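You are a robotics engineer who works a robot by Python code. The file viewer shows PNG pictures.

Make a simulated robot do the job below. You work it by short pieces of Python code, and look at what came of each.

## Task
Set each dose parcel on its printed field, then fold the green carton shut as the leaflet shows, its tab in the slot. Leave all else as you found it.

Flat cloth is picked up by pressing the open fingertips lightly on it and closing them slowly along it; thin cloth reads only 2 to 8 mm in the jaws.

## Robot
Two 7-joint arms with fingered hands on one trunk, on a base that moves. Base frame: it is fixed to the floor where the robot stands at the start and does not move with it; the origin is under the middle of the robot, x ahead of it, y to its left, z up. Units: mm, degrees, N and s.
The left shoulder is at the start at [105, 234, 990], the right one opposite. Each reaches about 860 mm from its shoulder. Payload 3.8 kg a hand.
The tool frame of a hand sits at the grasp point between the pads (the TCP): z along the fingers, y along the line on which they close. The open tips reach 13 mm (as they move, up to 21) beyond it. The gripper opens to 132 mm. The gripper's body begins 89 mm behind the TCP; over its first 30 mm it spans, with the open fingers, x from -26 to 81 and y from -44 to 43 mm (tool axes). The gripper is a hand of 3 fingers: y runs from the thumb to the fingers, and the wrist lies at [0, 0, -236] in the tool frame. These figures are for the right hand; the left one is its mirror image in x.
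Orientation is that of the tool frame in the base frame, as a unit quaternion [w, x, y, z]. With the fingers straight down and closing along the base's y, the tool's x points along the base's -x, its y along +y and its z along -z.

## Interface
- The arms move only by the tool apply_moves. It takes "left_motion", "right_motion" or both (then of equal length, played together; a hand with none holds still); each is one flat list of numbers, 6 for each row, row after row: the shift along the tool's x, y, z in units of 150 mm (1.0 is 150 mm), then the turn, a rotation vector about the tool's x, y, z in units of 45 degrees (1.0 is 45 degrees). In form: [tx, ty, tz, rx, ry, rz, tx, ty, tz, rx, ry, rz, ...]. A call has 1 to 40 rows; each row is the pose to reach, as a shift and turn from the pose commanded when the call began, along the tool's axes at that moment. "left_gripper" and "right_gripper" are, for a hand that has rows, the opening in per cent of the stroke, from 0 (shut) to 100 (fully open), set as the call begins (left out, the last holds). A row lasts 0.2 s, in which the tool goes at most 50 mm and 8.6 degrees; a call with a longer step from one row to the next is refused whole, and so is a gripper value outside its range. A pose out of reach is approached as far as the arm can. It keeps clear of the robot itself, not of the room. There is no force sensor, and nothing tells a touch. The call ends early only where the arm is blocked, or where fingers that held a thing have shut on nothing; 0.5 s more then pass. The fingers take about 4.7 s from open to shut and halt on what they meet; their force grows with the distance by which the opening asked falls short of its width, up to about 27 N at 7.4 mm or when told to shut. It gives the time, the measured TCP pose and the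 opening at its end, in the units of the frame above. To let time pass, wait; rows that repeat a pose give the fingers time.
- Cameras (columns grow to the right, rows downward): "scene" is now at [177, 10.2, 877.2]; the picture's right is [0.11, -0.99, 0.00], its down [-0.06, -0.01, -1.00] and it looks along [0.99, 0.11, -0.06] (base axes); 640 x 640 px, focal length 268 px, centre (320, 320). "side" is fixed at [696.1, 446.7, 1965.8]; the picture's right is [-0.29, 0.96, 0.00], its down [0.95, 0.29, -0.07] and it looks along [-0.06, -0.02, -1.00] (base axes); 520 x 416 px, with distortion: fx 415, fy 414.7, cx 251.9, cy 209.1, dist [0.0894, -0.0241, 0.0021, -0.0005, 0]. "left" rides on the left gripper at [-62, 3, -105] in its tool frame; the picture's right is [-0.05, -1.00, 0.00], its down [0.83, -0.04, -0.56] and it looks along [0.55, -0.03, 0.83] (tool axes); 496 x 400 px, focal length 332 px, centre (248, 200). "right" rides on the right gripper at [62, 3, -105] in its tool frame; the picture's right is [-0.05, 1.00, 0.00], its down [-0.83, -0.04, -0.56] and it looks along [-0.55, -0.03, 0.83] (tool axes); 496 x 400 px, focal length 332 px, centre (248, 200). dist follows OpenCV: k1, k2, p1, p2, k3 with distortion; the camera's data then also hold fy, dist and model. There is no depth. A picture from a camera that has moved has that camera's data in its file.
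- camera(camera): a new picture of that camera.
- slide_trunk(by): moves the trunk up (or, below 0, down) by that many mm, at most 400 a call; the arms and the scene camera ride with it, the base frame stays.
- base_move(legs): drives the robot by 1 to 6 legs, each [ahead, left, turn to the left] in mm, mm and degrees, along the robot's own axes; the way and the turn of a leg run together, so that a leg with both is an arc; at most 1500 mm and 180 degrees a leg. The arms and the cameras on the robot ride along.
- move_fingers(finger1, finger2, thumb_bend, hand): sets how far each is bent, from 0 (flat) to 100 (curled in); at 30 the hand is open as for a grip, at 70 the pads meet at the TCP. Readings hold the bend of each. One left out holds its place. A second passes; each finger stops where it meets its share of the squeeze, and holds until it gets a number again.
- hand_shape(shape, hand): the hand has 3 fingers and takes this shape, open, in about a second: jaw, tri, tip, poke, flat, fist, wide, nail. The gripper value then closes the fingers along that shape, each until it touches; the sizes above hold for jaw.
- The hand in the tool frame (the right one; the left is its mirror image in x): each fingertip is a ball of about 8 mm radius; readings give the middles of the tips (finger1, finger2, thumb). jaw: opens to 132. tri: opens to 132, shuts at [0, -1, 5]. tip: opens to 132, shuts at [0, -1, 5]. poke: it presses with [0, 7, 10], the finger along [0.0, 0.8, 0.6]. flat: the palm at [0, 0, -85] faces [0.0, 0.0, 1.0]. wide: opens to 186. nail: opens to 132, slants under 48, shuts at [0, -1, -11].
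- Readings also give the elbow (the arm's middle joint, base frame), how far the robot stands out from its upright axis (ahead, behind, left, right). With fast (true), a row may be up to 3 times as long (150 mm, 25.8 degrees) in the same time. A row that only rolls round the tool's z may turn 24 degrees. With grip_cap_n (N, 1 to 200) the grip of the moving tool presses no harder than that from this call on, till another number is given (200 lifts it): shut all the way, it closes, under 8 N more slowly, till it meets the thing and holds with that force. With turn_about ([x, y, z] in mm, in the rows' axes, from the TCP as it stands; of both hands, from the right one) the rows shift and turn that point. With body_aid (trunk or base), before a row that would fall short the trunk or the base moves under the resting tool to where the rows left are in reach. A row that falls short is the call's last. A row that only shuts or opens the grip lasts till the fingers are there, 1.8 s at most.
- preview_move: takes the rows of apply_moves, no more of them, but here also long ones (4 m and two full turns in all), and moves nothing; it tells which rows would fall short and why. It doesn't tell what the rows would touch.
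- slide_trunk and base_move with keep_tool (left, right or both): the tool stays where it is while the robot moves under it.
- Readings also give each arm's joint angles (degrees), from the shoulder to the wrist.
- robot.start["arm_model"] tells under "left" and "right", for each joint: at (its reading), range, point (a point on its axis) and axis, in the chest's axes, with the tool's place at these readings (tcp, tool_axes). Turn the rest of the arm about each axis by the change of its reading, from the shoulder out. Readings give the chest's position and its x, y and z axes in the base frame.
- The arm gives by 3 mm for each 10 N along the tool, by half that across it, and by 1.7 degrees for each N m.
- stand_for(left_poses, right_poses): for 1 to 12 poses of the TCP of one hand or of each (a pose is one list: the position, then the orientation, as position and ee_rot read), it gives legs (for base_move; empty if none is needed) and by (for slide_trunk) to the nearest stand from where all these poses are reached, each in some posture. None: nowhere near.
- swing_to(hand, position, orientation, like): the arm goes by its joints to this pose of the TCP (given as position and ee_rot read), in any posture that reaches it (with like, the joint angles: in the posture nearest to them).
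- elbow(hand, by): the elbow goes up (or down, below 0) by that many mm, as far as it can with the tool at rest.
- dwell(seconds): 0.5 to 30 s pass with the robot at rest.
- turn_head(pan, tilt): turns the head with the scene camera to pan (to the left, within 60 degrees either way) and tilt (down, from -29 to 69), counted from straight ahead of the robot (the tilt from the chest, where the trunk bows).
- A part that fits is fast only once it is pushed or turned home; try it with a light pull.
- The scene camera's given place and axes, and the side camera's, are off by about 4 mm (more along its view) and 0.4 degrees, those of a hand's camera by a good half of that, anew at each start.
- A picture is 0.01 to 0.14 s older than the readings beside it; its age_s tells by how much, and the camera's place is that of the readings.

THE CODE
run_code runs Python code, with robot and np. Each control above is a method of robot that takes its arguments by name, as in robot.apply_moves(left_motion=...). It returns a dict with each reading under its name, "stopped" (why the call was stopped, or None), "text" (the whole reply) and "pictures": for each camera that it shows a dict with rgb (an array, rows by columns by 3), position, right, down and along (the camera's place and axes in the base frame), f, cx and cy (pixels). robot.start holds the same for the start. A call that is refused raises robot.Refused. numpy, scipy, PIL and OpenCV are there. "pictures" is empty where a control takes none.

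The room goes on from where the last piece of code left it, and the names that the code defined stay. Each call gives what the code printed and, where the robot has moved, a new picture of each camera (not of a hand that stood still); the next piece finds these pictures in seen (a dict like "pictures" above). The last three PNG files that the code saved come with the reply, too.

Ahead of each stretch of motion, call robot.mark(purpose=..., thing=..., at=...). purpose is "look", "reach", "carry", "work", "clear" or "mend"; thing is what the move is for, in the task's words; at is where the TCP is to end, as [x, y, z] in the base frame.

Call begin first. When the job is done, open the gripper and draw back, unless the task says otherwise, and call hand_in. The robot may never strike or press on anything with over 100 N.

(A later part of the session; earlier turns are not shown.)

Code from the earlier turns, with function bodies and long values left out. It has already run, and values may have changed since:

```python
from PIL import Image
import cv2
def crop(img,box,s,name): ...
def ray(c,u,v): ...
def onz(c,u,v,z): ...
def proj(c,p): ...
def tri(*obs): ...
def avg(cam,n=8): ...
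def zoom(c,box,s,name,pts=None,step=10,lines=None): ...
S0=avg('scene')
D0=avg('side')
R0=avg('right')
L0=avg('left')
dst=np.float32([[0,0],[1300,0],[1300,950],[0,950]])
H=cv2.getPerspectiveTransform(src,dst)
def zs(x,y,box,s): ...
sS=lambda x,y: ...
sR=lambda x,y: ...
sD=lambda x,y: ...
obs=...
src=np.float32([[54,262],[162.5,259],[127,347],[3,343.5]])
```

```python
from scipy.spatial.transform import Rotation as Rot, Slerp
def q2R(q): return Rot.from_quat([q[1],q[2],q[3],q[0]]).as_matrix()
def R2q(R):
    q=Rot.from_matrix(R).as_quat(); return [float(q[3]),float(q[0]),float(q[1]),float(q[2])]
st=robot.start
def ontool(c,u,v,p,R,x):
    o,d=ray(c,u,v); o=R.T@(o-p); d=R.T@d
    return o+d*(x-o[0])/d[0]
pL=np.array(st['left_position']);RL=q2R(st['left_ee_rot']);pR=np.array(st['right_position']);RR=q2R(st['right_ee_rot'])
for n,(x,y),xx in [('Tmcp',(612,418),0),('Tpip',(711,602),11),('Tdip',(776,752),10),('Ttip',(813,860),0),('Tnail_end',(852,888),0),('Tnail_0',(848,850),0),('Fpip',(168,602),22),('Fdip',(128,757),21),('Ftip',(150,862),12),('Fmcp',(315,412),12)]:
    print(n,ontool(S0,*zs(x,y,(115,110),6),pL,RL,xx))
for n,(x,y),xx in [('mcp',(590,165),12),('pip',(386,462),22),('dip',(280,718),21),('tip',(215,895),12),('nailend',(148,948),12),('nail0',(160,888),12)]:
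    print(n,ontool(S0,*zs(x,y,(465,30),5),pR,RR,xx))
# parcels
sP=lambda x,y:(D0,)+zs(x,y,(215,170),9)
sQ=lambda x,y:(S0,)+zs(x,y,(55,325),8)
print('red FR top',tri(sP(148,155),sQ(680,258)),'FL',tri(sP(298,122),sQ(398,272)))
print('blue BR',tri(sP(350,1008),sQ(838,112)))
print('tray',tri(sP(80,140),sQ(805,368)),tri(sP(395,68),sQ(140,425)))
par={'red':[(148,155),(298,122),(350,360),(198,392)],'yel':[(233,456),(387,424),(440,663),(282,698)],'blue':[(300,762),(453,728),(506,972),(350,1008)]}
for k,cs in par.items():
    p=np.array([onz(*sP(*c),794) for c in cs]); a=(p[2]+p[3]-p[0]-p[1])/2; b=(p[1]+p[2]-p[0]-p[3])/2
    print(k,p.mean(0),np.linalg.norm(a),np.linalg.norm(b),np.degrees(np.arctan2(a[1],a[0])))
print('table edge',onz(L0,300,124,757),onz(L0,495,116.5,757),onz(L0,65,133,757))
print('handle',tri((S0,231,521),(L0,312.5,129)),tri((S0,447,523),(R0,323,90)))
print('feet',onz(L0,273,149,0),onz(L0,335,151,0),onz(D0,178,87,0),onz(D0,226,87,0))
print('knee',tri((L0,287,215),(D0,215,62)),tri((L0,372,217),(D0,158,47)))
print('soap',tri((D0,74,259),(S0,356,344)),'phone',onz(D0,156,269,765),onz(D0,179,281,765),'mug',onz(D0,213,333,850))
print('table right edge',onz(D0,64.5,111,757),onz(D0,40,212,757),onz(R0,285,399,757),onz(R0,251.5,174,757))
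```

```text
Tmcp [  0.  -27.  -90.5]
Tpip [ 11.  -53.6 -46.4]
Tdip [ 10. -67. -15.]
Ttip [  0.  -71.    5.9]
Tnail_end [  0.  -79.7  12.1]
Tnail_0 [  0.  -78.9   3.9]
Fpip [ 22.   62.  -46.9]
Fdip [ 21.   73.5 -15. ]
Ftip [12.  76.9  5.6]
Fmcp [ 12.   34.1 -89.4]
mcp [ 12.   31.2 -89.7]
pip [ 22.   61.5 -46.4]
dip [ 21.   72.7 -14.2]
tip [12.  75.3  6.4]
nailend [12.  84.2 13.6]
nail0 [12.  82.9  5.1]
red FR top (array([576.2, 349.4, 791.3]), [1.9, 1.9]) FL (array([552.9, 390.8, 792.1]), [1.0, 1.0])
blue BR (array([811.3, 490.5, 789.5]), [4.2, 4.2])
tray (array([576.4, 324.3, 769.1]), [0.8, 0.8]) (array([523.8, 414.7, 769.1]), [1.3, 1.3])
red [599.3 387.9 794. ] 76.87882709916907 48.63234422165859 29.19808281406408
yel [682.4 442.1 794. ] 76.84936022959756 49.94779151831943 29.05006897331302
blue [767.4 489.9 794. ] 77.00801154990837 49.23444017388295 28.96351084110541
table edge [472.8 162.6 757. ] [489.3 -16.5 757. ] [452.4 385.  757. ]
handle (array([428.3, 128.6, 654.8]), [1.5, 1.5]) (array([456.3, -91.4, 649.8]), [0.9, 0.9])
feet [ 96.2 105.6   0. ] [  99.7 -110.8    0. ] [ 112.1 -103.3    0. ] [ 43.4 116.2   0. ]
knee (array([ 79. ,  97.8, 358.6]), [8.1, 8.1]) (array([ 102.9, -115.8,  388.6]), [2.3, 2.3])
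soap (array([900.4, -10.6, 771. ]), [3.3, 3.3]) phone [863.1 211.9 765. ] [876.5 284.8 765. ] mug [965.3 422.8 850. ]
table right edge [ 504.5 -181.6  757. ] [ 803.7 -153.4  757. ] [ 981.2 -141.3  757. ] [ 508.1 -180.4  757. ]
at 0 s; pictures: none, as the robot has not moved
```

```python
from scipy.optimize import least_squares
from scipy.interpolate import CubicSpline, PchipInterpolator
AM=robot.start['arm_model']
last=dict(robot.start)
CMD={}
def meas(h,r=None):
    r=r or last; return np.array(r[h+'_position'],float),q2R(r[h+'_ee_rot'])
def sync(*hs):
    for h in hs or ('left','right'): CMD[h]=meas(h)
def upd(r):
    global last
    last={**last,**r}
    if r.get('stopped'): print('STOPPED:',r['stopped'])
    return r
def tips(h,r=None):
    r=r or last; p,R=meas(h,r); return p+np.array(r[h+'_fingertips'])@R.T
def fk(h,q,r=None,full=False):
    r=r or last; m=AM[h]; T=np.eye(3); t=np.zeros(3); pts=[]
    for i in range(7):
        a=np.array(m['axis'][i]);p=np.array(m['point'][i])
        pts.append(T@p+t)
        Ri=Rot.from_rotvec(a/np.linalg.norm(a)*np.radians(q[i]-m['at'][i])).as_matrix()
        t=t+T@(p-Ri@p); T=T@Ri
    C=np.array(r['chest axes']).T; c=np.array(r['chest position'])
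    P_=C@(T@np.array(m['tcp'])+t)+c; R_=C@T@np.array(m['tool_axes']).T
    if full: return P_,R_,np.array(pts)@C.T+c
    return P_,R_
def ik(h,p,R,q0=None):
    q0=np.array(q0 if q0 is not None else last[h+'_joint angles'],float); rg=np.array(AM[h]['range'])
    q0=np.clip(q0,rg[:,0]+1.1,rg[:,1]-1.1)
    def f(q):
        P_,R_=fk(h,q); return np.r_[P_-p,200*Rot.from_matrix(R_@R.T).as_rotvec(),0.01*(q-q0)]
    s=least_squares(f,q0,bounds=(rg[:,0]+1,rg[:,1]-1)); return s.x,float(np.linalg.norm(s.fun[:6]))
def Rz(a): return Rot.from_euler('z',a,degrees=True).as_matrix()
def Rx(a): return Rot.from_euler('x',a,degrees=True).as_matrix()
def Ry(a): return Rot.from_euler('y',a,degrees=True).as_matrix()
DOWN=np.diag([-1.,1,-1])
def torows(h,poses):
    p0,R0_=CMD[h]; out=[]
    for p,R in poses:
        out+=list(R0_.T@(np.array(p)-p0)/150)+list(np.degrees(Rot.from_matrix(R0_.T@R).as_rotvec())/45)
    return [float(x) for x in out]
def path(h,wps,step=35,ang=7.5,blend=25,n=None,start=None):
    """flowing path through waypoints (p,R); corners rounded, eased at both ends"""
    W=[start or CMD[h]]+[(np.array(p,float),R) for p,R in wps]
    d=[max(np.linalg.norm(b[0]-a[0])/step,np.degrees(Rot.from_matrix(a[1].T@b[1]).magnitude())/ang,1e-3) for a,b in zip(W,W[1:])]
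    s=np.r_[0,np.cumsum(d)]; Pp=np.array([w[0] for w in W]); sl=Slerp(s,Rot.from_matrix([w[1] for w in W]))
    N=n or int(np.ceil(s[-1]+1.4))
    v=np.minimum(1,np.minimum(np.arange(1,N+1),np.arange(N,0,-1))*0.44); t=np.clip(np.cumsum(v)/v.sum()*s[-1],0,s[-1])
    out=[]
    for x in t:
        b=min(blend/step,x,s[-1]-x); xs=np.clip(np.linspace(x-b,x+b,9),0,s[-1])
        out.append((np.array([np.interp(xs,s,Pp[:,k]).mean() for k in range(3)]),sl(xs).mean().as_matrix()))
    return out
def show(*hs):
    for h in hs or ('left','right'):
        p,R=meas(h); print(h,'pos',p,'err',p-CMD[h][0],'rot err',np.degrees(Rot.from_matrix(R@CMD[h][1].T).as_rotvec()),'gap',last[h+'_finger_gap'],'bend',last[h+'_bend'],'\n   tips',last[h+'_fingertips'],'q',last[h+'_joint angles'])
def play(left=None,right=None,lg=None,rg=None,preview=False,quiet=False,**kw):
    n=max(len(left or []),len(right or [])); a={}; use={}
    for h,ps,g in(('left',left,lg),('right',right,rg)):
        if ps:
            ps=list(ps)+[ps[-1]]*(n-len(ps)); use[h]=ps; a[h+'_motion']=torows(h,ps)
            if g is not None and not preview: a[h+'_gripper']=float(g)
    if preview:
        print(robot.preview_move(**a)['text']); return
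    r=upd(robot.apply_moves(**a,**kw))
    for h in use: CMD[h]=(np.array(use[h][-1][0],float),use[h][-1][1])
    if not quiet: show(*use)
    if r.get('stopped'): print(r['text'])
    return r
print(fk('left',last['left_joint angles'])[0],fk('right',last['right_joint angles'])[0])
print('knee front',onz(D0,155,62,375))
robot.mark(purpose='reach',thing='dose parcels and green carton',at=[722,278,950])
r=upd(robot.base_move(legs=[[225,0,6.1]])); sync(); print(r['text'])
```

```text
[523.  213.8 951.1] [ 402.1 -177.4  953.4]
knee front [ 156.7 -112.   375. ]
STOPPED: stopped in leg 1: the robot was blocked; the commanded pose is now the measured one
time_s: 7.7
left_position: [687.0, 264.7, 951.2]
left_ee_rot: [0.0, -0.042, 0.999, 0.0]
left_finger_gap: 131.9
left_shape: jaw
left_bend: [30.0, 30.0, 30.0]
left_fingertips: [[-11.3, 74.2, 5.1], [11.8, 74.0, 5.4], [0.0, -75.4, 3.9]]
left_joint angles: [121.6, 69.3, -52.1, 95.2, -77.2, 115.2, -31.6]
left_elbow: [503.2, 461.6, 1055.7]
right_position: [599.3, -133.5, 953.5]
right_ee_rot: [0.002, -0.043, 0.999, 0.0]
right_finger_gap: 131.9
right_shape: jaw
right_bend: [30.0, 30.0, 30.0]
right_fingertips: [[12.2, 73.8, 5.1], [-12.5, 74.1, 4.9], [-0.2, -75.8, 3.9]]
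right_joint angles: [118.9, 71.3, -41.6, 119.9, 116.6, -115.2, -5.7]
right_elbow: [568.4, -396.4, 1050.9]
trunk travel left (down, up): [-282.0, 199.0]
robot x, y, heading: [183.0, 4.2, 5.1]
stands out: [610.0, 293.0, 500.0, 511.0]
chest position: [240.9, 12.8, 985.0]
chest axes: [[0.8304, 0.0705, -0.5526], [-0.0846, 0.9964, 0.0], [0.5506, 0.0468, 0.8334]]
head pan, tilt: [6.3, 3.4]
stopped in leg 1: the robot was blocked; the commanded pose is now the measured one
at 8 s; pictures: scene, right, left, side
```

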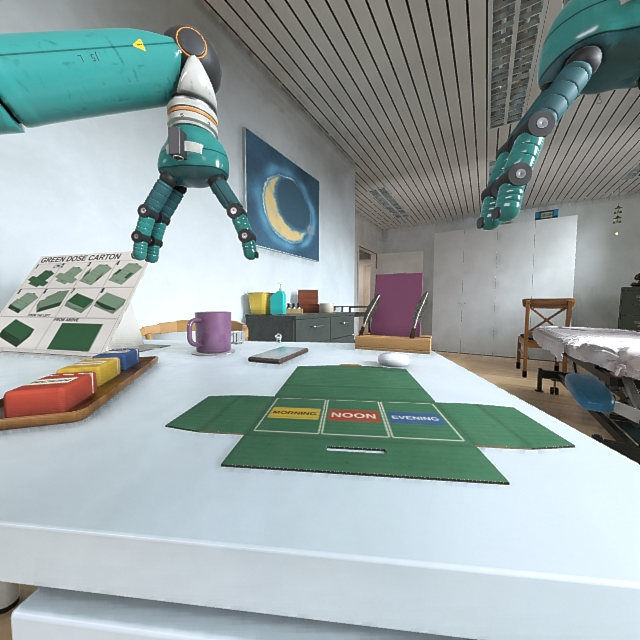

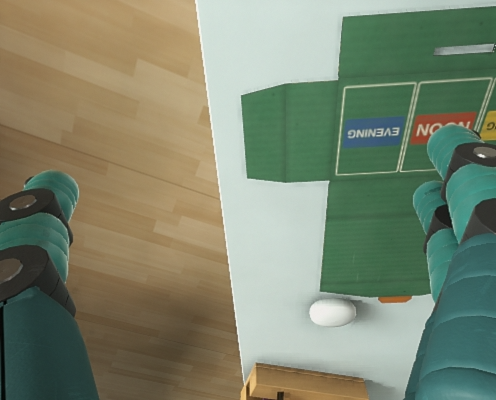

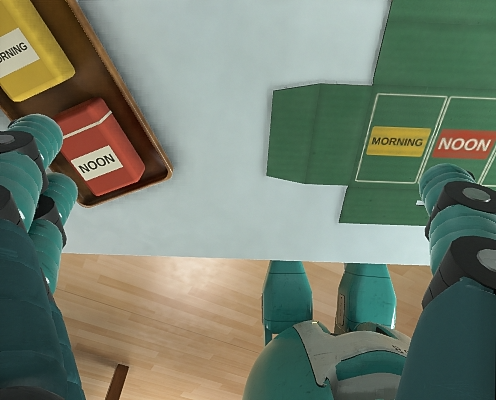

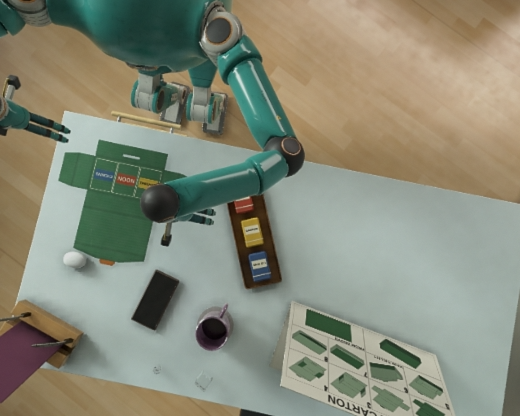

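```python
S1=avg('scene');D1=avg('side');R1=avg('right');L1=avg('left');st1=dict(last)
src=np.float32([[41,255],[149,251],[101,356],[-19,349]])
dst=np.float32([[0,0],[1300,0],[1300,950],[0,950]])
H=cv2.getPerspectiveTransform(src,dst)
Image.fromarray(cv2.warpPerspective(S1['rgb'],H,(1300,950),flags=cv2.INTER_LANCZOS4)).save('c.png')
zoom(S1,(155,345,385,495),6,'a.png')
zoom(S1,(355,345,585,495),6,'b.png')
```

```text
at 8 s; pictures: c.png, a.png, b.png
```

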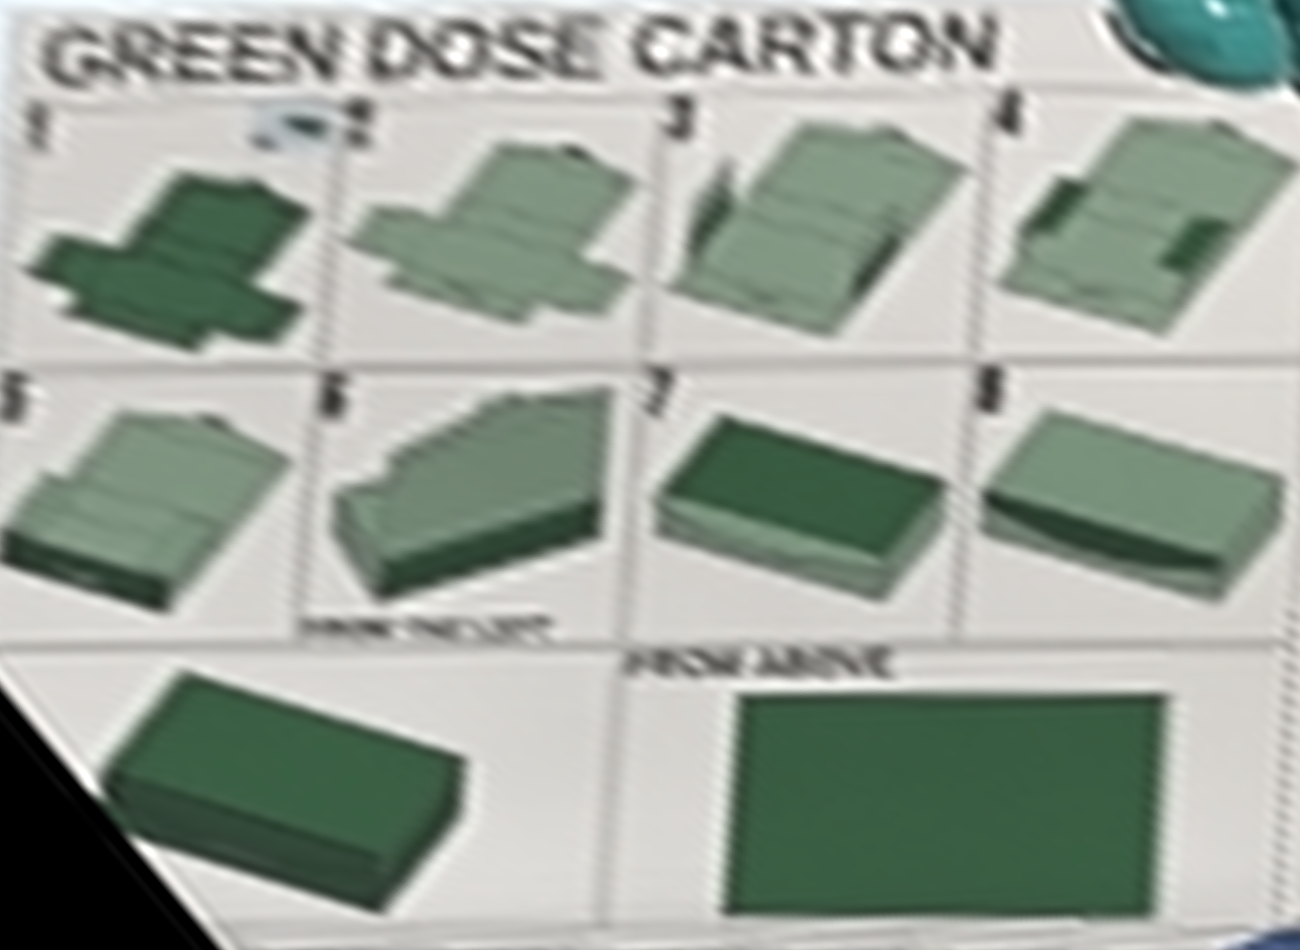

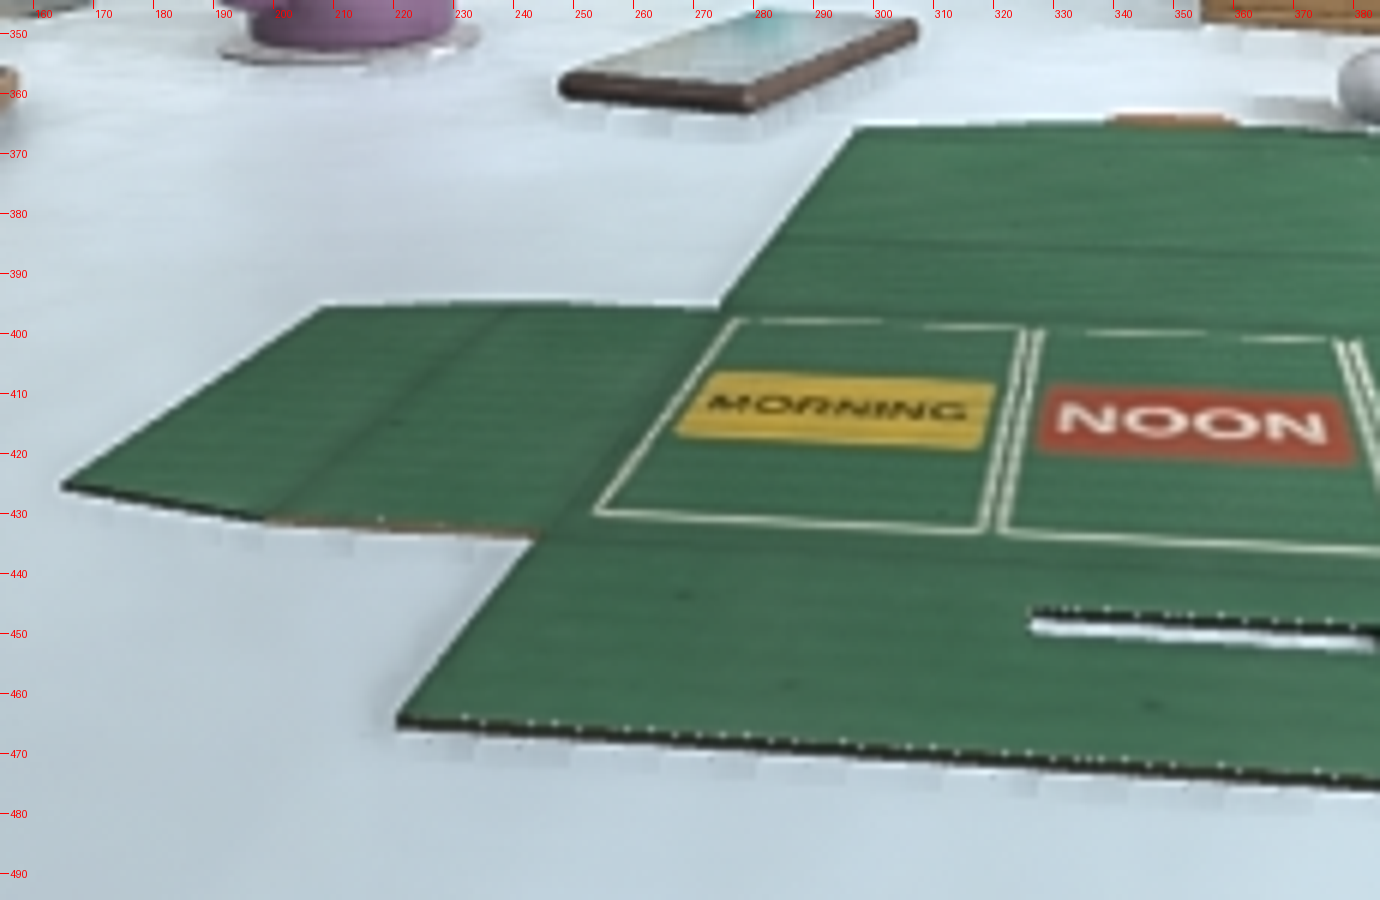

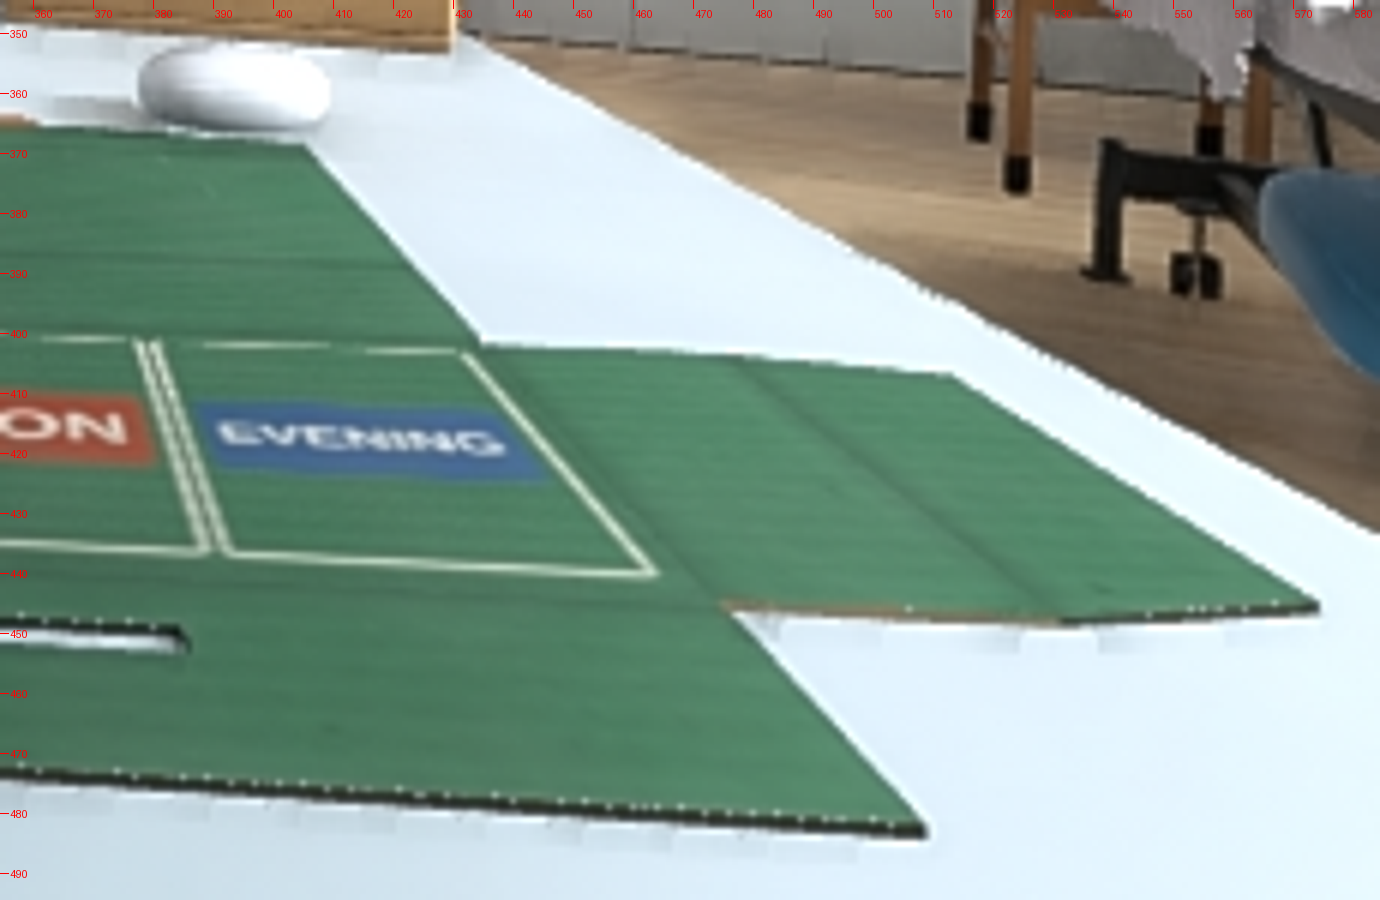

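```python
zoom(L1,(256,60,496,240),6,'a.png')
zoom(R1,(230,0,496,200),5,'b.png')
zoom(R1,(300,170,440,335),7,'c.png')
```

```text
at 8 s; pictures: a.png, b.png, c.png
```

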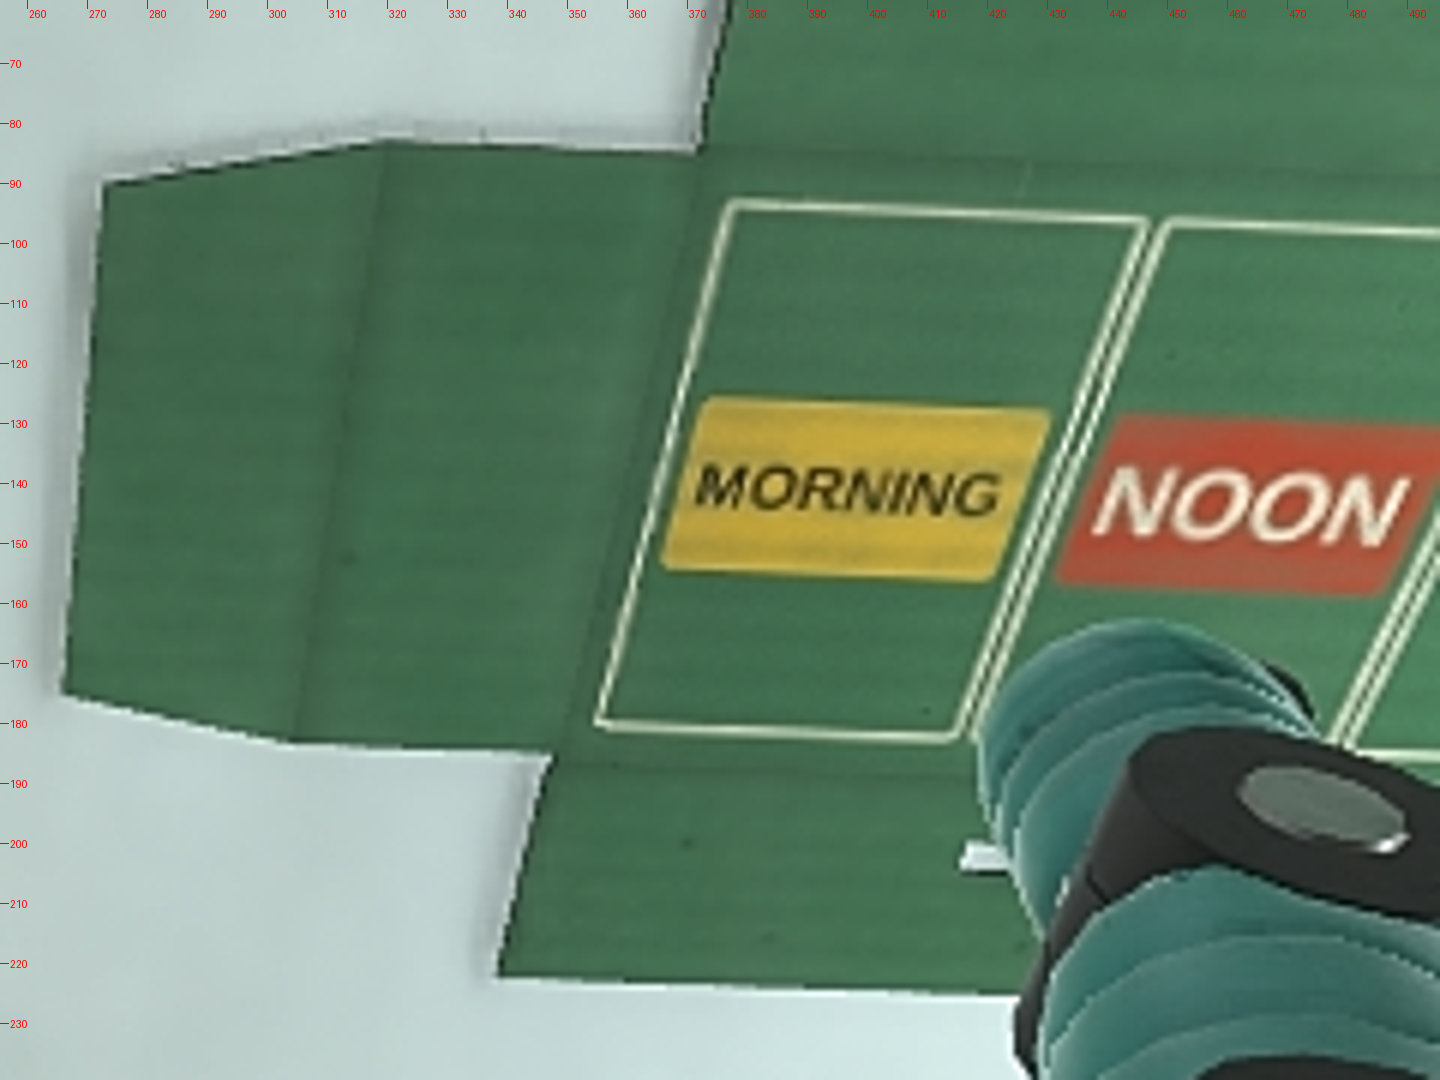

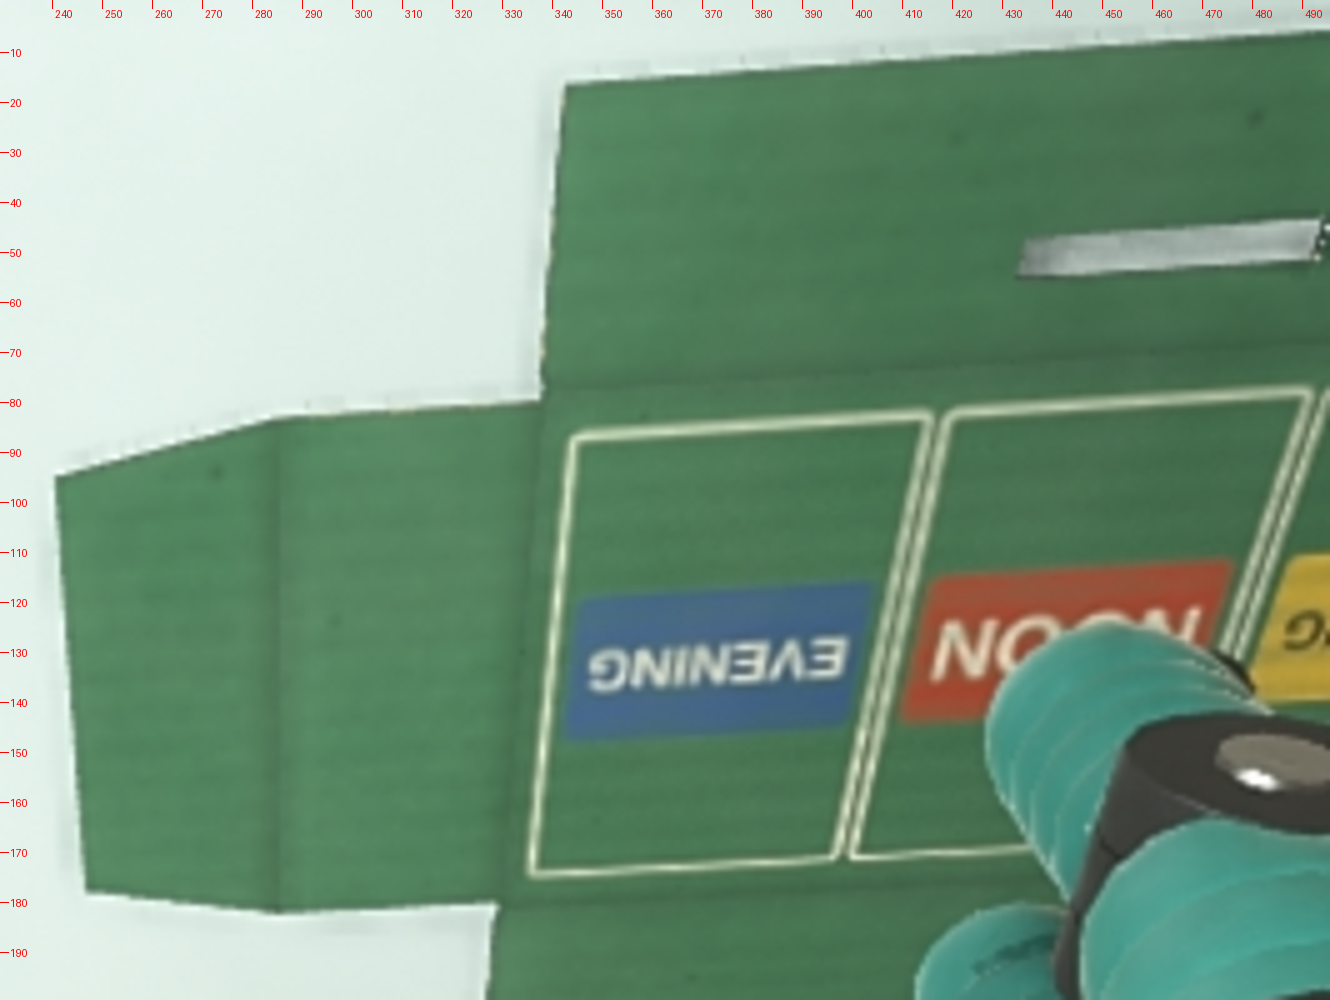

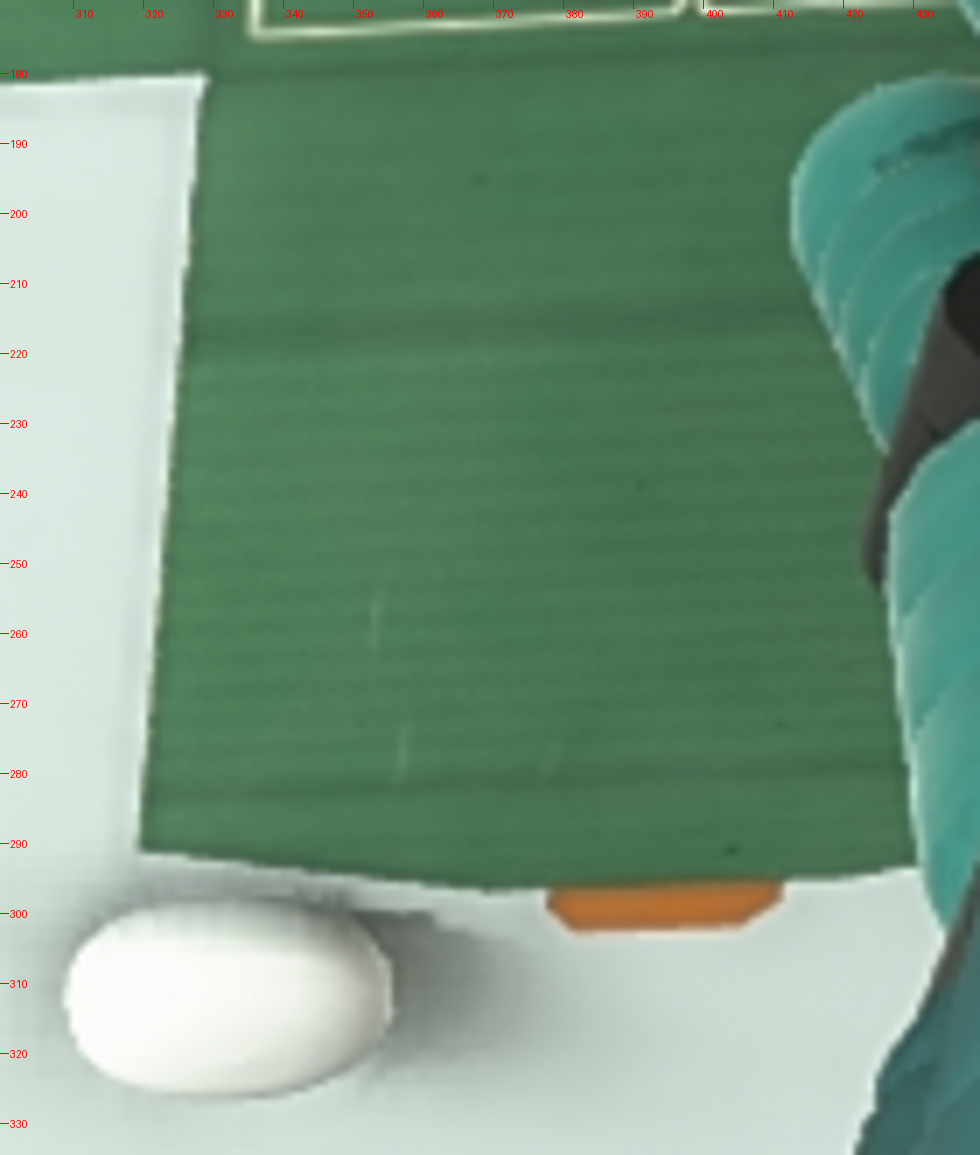

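```python
for c,n in [(S0,'scene'),(S1,'scene'),(D0,'side'),(D1,'side'),(R0,'right'),(R1,'right'),(L0,'left'),(L1,'left')]: c['name']=n
mk=lambda c,b,s:(lambda x,y:(c,)+zs(x,y,b,s))
a1=mk(S1,(155,345),6);b1=mk(S1,(355,345),6);l1=mk(L1,(256,60),6);r1=mk(R1,(230,0),5);r2=mk(R1,(300,170),7);l0=mk(L0,(300,0),6)
O_={
('front',-1):[sS(1016,299),sR(451,108),sD(391,75),b1(928,823),r1(566,85)],
('front',1):[sS(294,296),a1(397,715),l1(498,976),l0(216,312)],
('bf',-1):[sR(445,273),sD(366,208),b1(722,600),r1(541,402)],
('bf',1):[sD(918,320),a1(541,531),l1(555,753)],
('ff',-1):[sS(1233,246),sR(90,335),sD(120,180),b1(1321,601),r1(55,478)],
('ff',1):[sS(78,239),sD(1141,389),a1(60,483),l1(62,692)],
('fb',-1):[sS(1137,186),sR(115,563),sD(67,405),b1(953,374),r1(87,891)],
('fb',1):[sS(170,181),sD(1093,613),a1(321,307),l1(104,185)],
('bb',-1):[sS(908,180),sR(429,550),sD(298,477),b1(483,344),r1(498,902)],
('bb',1):[sS(394,177),sD(855,588),a1(718,309),l1(700,154)],
('lid',-1):[sS(846,105),sR(414,892),sD(186,940),b1(305,144),r2(139,851)],
('lid',1):[sS(453,102),sD(752,1053),a1(856,127)],
('Ff',-1):[sS(950,247),sR(470,291),sD(374,224),b1(655,573),r1(573,437)],
('Ff',1):[sS(357,242),a1(596,511),l1(599,722),sD(895,331)],
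('Fb',-1):[sR(457,535),sD(321,464),b1(464,352),r1(531,876)],
('Fb',1):[a1(737,319),l1(732,204),sD(846,568)],
('Gf',-1):[r1(931,413),b1(228,552)],('Gf',1):[l1(955,739),a1(982,531)],
('Gb',-1):[r1(836,858)],('Gb',1):[l1(1146,220)],
('slotA',-1):[r1(1017,277),b1(181,626)],('slotA',1):[r1(1317,257),a1(1033,606),l1(966,842)],
('slotB',-1):[r1(1026,237)],('slotB',1):[r1(1326,216),l1(958,868),l0(840,57)],
('sf',-1):[r1(272,419),b1(1058,618),sR(252,294)],('sf',1):[l1(291,742),a1(265,514)],
('tab',-1):[r2(572,934),sR(673,917)],('tab',1):[r2(736,927)],
('tab0',-1):[r2(548,891)],('tab0',1):[r2(785,881)],
('c1',-1):[r2(184,343),sR(425,665)],('c2',-1):[r2(145,799),sR(416,865)],('c0',-1):[r1(542,390)],
}
names=sorted({k[0] for k in O_}); cams=['scene','side','left','right']
def fix(c,e):
    A=np.c_[c['right'],c['down'],c['along']]; B=A@Rot.from_rotvec(np.radians(e[3:6])).as_matrix()
    d=dict(c); d.update(position=c['position']+A@e[:3],right=B[:,0],down=B[:,1],along=B[:,2]); return d
x0=[643.5,49.8,759,5.9]+[0]*24
for n in names:
    k=(n,-1); p=np.mean([onz(*o,759) for o in O_[k]],0); q=Rz(-5.9)@(p-[643.5,49.8,759]); x0+=[q[0],-q[1]]
sig={'scene':[3,3,5,.3,.3,.3],'side':[3,3,5,.3,.3,.3],'left':[1.7,1.7,2.5,.17,.17,.17],'right':[1.7,1.7,2.5,.17,.17,.17]}
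EXTRA=[]
def res(x):
    E={c:x[4+6*i:10+6*i] for i,c in enumerate(cams)}; U=dict(zip(names,x[28:].reshape(-1,2))); r=[]
    for (n,s),os in O_.items():
        p=x[:3]+Rz(x[3])@[U[n][0],s*U[n][1],0]
        for c,u,v in os: r+=list((proj(fix(c,E[c['name']]),p)[0]-[u,v])/0.4)
    for (c,u,v),p,sg in EXTRA: r+=list((proj(fix(c,E[c['name']]),p)[0]-[u,v])/sg)
    for c in cams: r+=list(E[c]/sig[c])
    r.append((U['Ff'][0]+U['Fb'][0])*10)
    return np.array(r)
def solve():
    global sol,CE,U
    sol=least_squares(res,x0,loss='soft_l1'); x=sol.x; CE={c:x[4+6*i:10+6*i] for i,c in enumerate(cams)}; U=dict(zip(names,x[28:].reshape(-1,2)))
    print(np.round(x[:4],2).tolist(),'sd',np.sqrt(np.diag(np.linalg.inv(sol.jac.T@sol.jac)))[:4],'rms',np.std(sol.fun)); print({c:np.round(e,2).tolist() for c,e in CE.items()}); print(U)
solve()
def ballring(c,p,r=8):
    d=p-c['position'];d/=np.linalg.norm(d);a=np.cross(d,[0.1,0.3,1]);a/=np.linalg.norm(a);b=np.cross(d,a)
    return proj(c,[p+r*(a*np.cos(t)+b*np.sin(t)) for t in np.linspace(0,2*np.pi,40)])
F=lambda c:fix(c,CE[c['name']])
zoom(L1,(0,100,496,260),3,'a.png',lines=[ballring(F(L1),p) for p in tips('left')],step=20)
zoom(R1,(0,100,496,260),3,'b.png',lines=[ballring(F(R1),p) for p in tips('right')],step=20)
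zoom(S1,(120,200,540,270),4,'c.png',lines=[ballring(F(S1),p) for p in list(tips('right'))+list(tips('left'))],step=20)
```

```text
[646.06, 50.31, 761.98, 5.61] sd [1.5 1.5 1.7 0.1] rms 0.717066226633464
{'scene': [2.12, -4.54, 3.04, -0.05, 0.07, -0.16], 'side': [-0.03, 0.52, 0.44, -0.1, 0.04, -0.14], 'left': [0.82, 0.15, 0.4, 0.16, -0.04, -0.02], 'right': [0.98, -1.16, 0.15, -0.16, 0.26, -0.14]}
{'Fb': array([43.9, 94.9]), 'Ff': array([-43.9,  95.2]), 'Gb': array([43.5, 33.4]), 'Gf': array([-44.3,  33.6]), 'bb': array([ 50.1, 101. ]), 'bf': array([-50.4, 101.5]), 'c0': array([-52.3, 101.3]), 'c1': array([100.1, 101.2]), 'c2': array([205.8, 100.9]), 'fb': array([ 42.2, 186.3]), 'ff': array([-42.3, 186.3]), 'front': array([-98.5, 101.8]), 'lid': array([220.1, 101.5]), 'sf': array([-50.1, 146.8]), 'slotA': array([-65.7,  24.3]), 'slotB': array([-71.8,  24.3]), 'tab': array([249.6,  15.8]), 'tab0': array([236.8,  22.4])}
at 8 s; pictures: a.png, b.png, c.png
```

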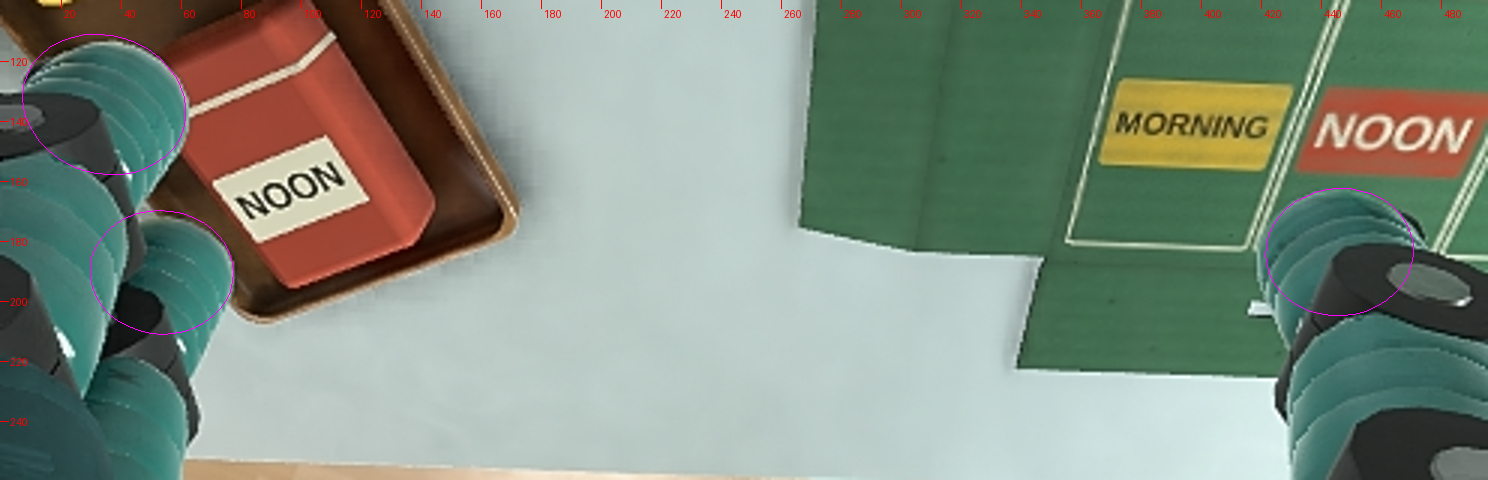

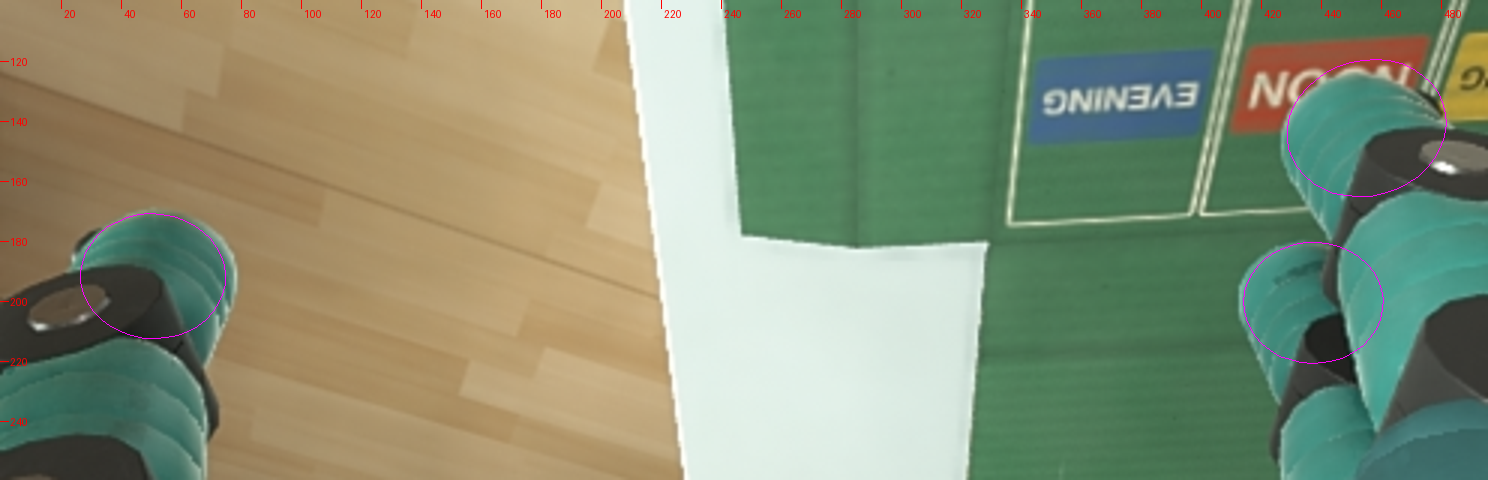

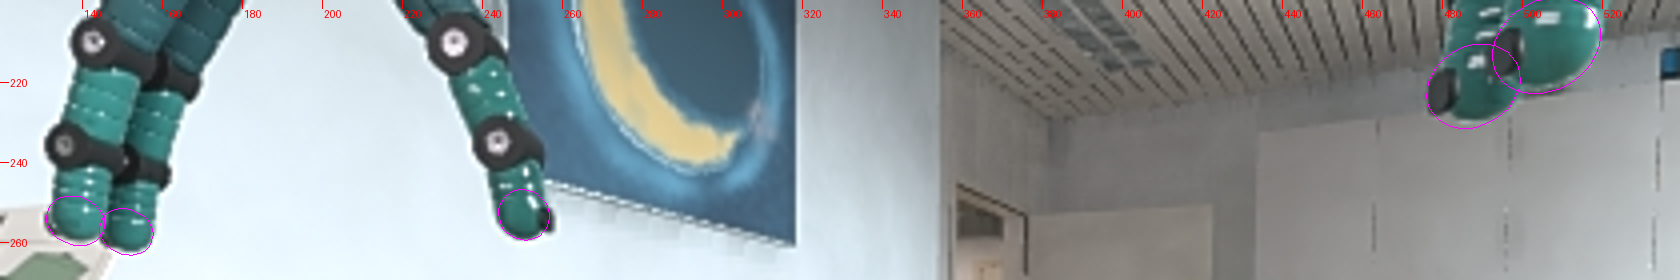

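```python
def FX(o): return (F(o[0]),)+tuple(o[1:])
def T3(*os): return tri(*[FX(o) for o in os])
print('red FR top',T3(sP(148,155),sQ(680,258)),'FL',T3(sP(298,122),sQ(398,272)))
print('tray',T3(sP(80,140),sQ(805,368)))
PAR={}
def boxlines(c,ctr,yaw,L,W,z0,z1):
    cs=[np.r_[ctr[:2],0]+Rz(yaw)@[a*L/2,b*W/2,0] for a,b in[(1,1),(1,-1),(-1,-1),(-1,1),(1,1)]]
    out=[proj(F(c),[p+[0,0,z] for p in cs]) for z in(z0,z1)]
    return out+[proj(F(c),[p+[0,0,z0],p+[0,0,z1]]) for p in cs]
for k,cs in par.items():
    p=np.array([onz(*FX(sP(*c)),795) for c in cs]); a=(p[2]+p[3]-p[0]-p[1])/2
    PAR[k]=(p.mean(0),np.degrees(np.arctan2(a[1],a[0]))); print(k,PAR[k])
ln=lambda c:sum([boxlines(c,*PAR[k],76,48,764,795) for k in PAR],[])
zoom(L1,(0,0,190,220),5,'a.png',lines=ln(L1))
zoom(S1,(0,335,170,440),8,'b.png',lines=ln(S1))
zoom(S0,(55,325,195,395),8,'c.png',lines=ln(S0))
```

```text
red FR top (array([580.1, 349.6, 794.2]), [0.0, 0.0]) FL (array([556.8, 391.2, 795. ]), [0.9, 0.9])
tray (array([580.5, 324.6, 771.9]), [1.2, 1.2])
red (array([601.7, 389.6, 795. ]), np.float64(29.335668233710603))
yel (array([684.5, 443.8, 795. ]), np.float64(29.18826298406872))
blue (array([769.3, 491.8, 795. ]), np.float64(29.10176240832936))
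at 8 s; pictures: a.png, b.png, c.png
```

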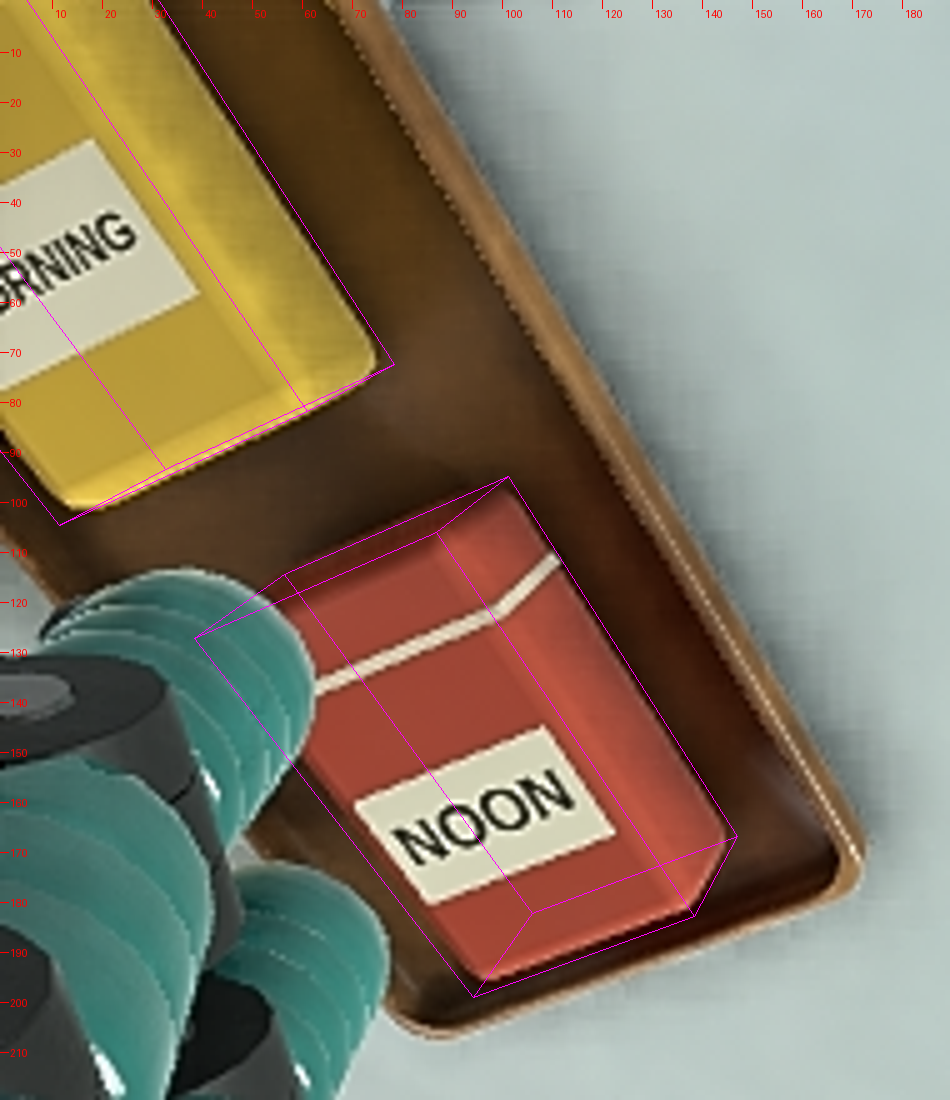

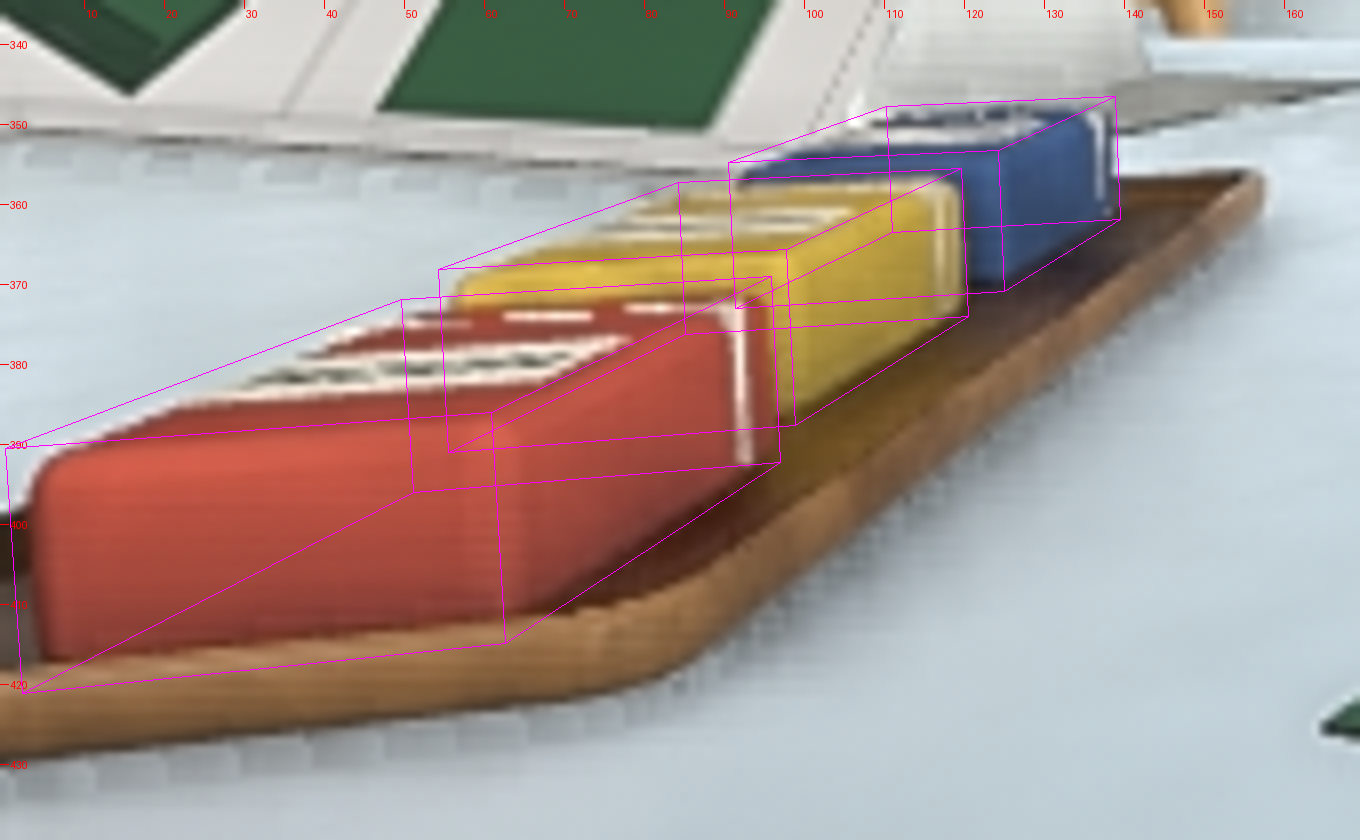

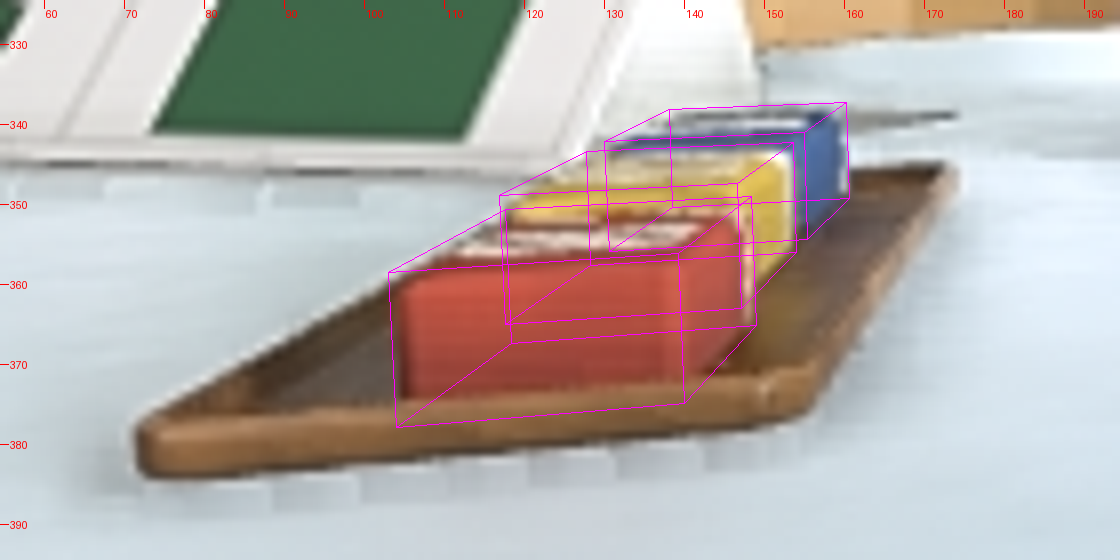

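```python
CO=np.array([646.1,50.3,760.]); CY=5.6
def W(u,v,w=0): return CO+Rz(CY)@np.array([u,v,w],float)
def C_(p): return (np.array(p)-CO)@Rz(CY)
def lst(p): return [round(float(x),1) for x in p]
g=PAR['yel'][0].copy(); g[2]=794; Rg=Rz(29.2)@DOWN
ps=path('left',[(g+[0,0,60],Rg),(g,Rg)],step=32)
play(left=ps,preview=True)
robot.mark(purpose='reach',thing='MORNING dose parcel',at=lst(g))
r=play(left=ps,lg=52)
print(tips('left'), r['pictures'].keys())
```

```text
every row is in reach
left fingertips at the last pose, as now bent (base frame): [[657.0, 514.0, 789.0], [636.0, 502.0, 789.0], [720.0, 378.0, 790.0]]
left pos [683.  444.2 793.4] err [-1.5  0.4 -0.6] rot err [-0.   0.1 -0. ] gap 68.5 bend [49.0, 49.0, 49.0] 
   tips [[-11.7, 42.2, 5.8], [12.5, 42.0, 5.2], [0.1, -43.9, 4.7]] q [105.7, 91.8, -68.8, 95.4, -81.2, 88.5, -36.0]
[[672.6 486.7 787.6]
 [651.6 474.8 788.2]
 [704.3 405.8 788.7]] dict_keys([])
at 10 s; pictures: scene, left, side
```

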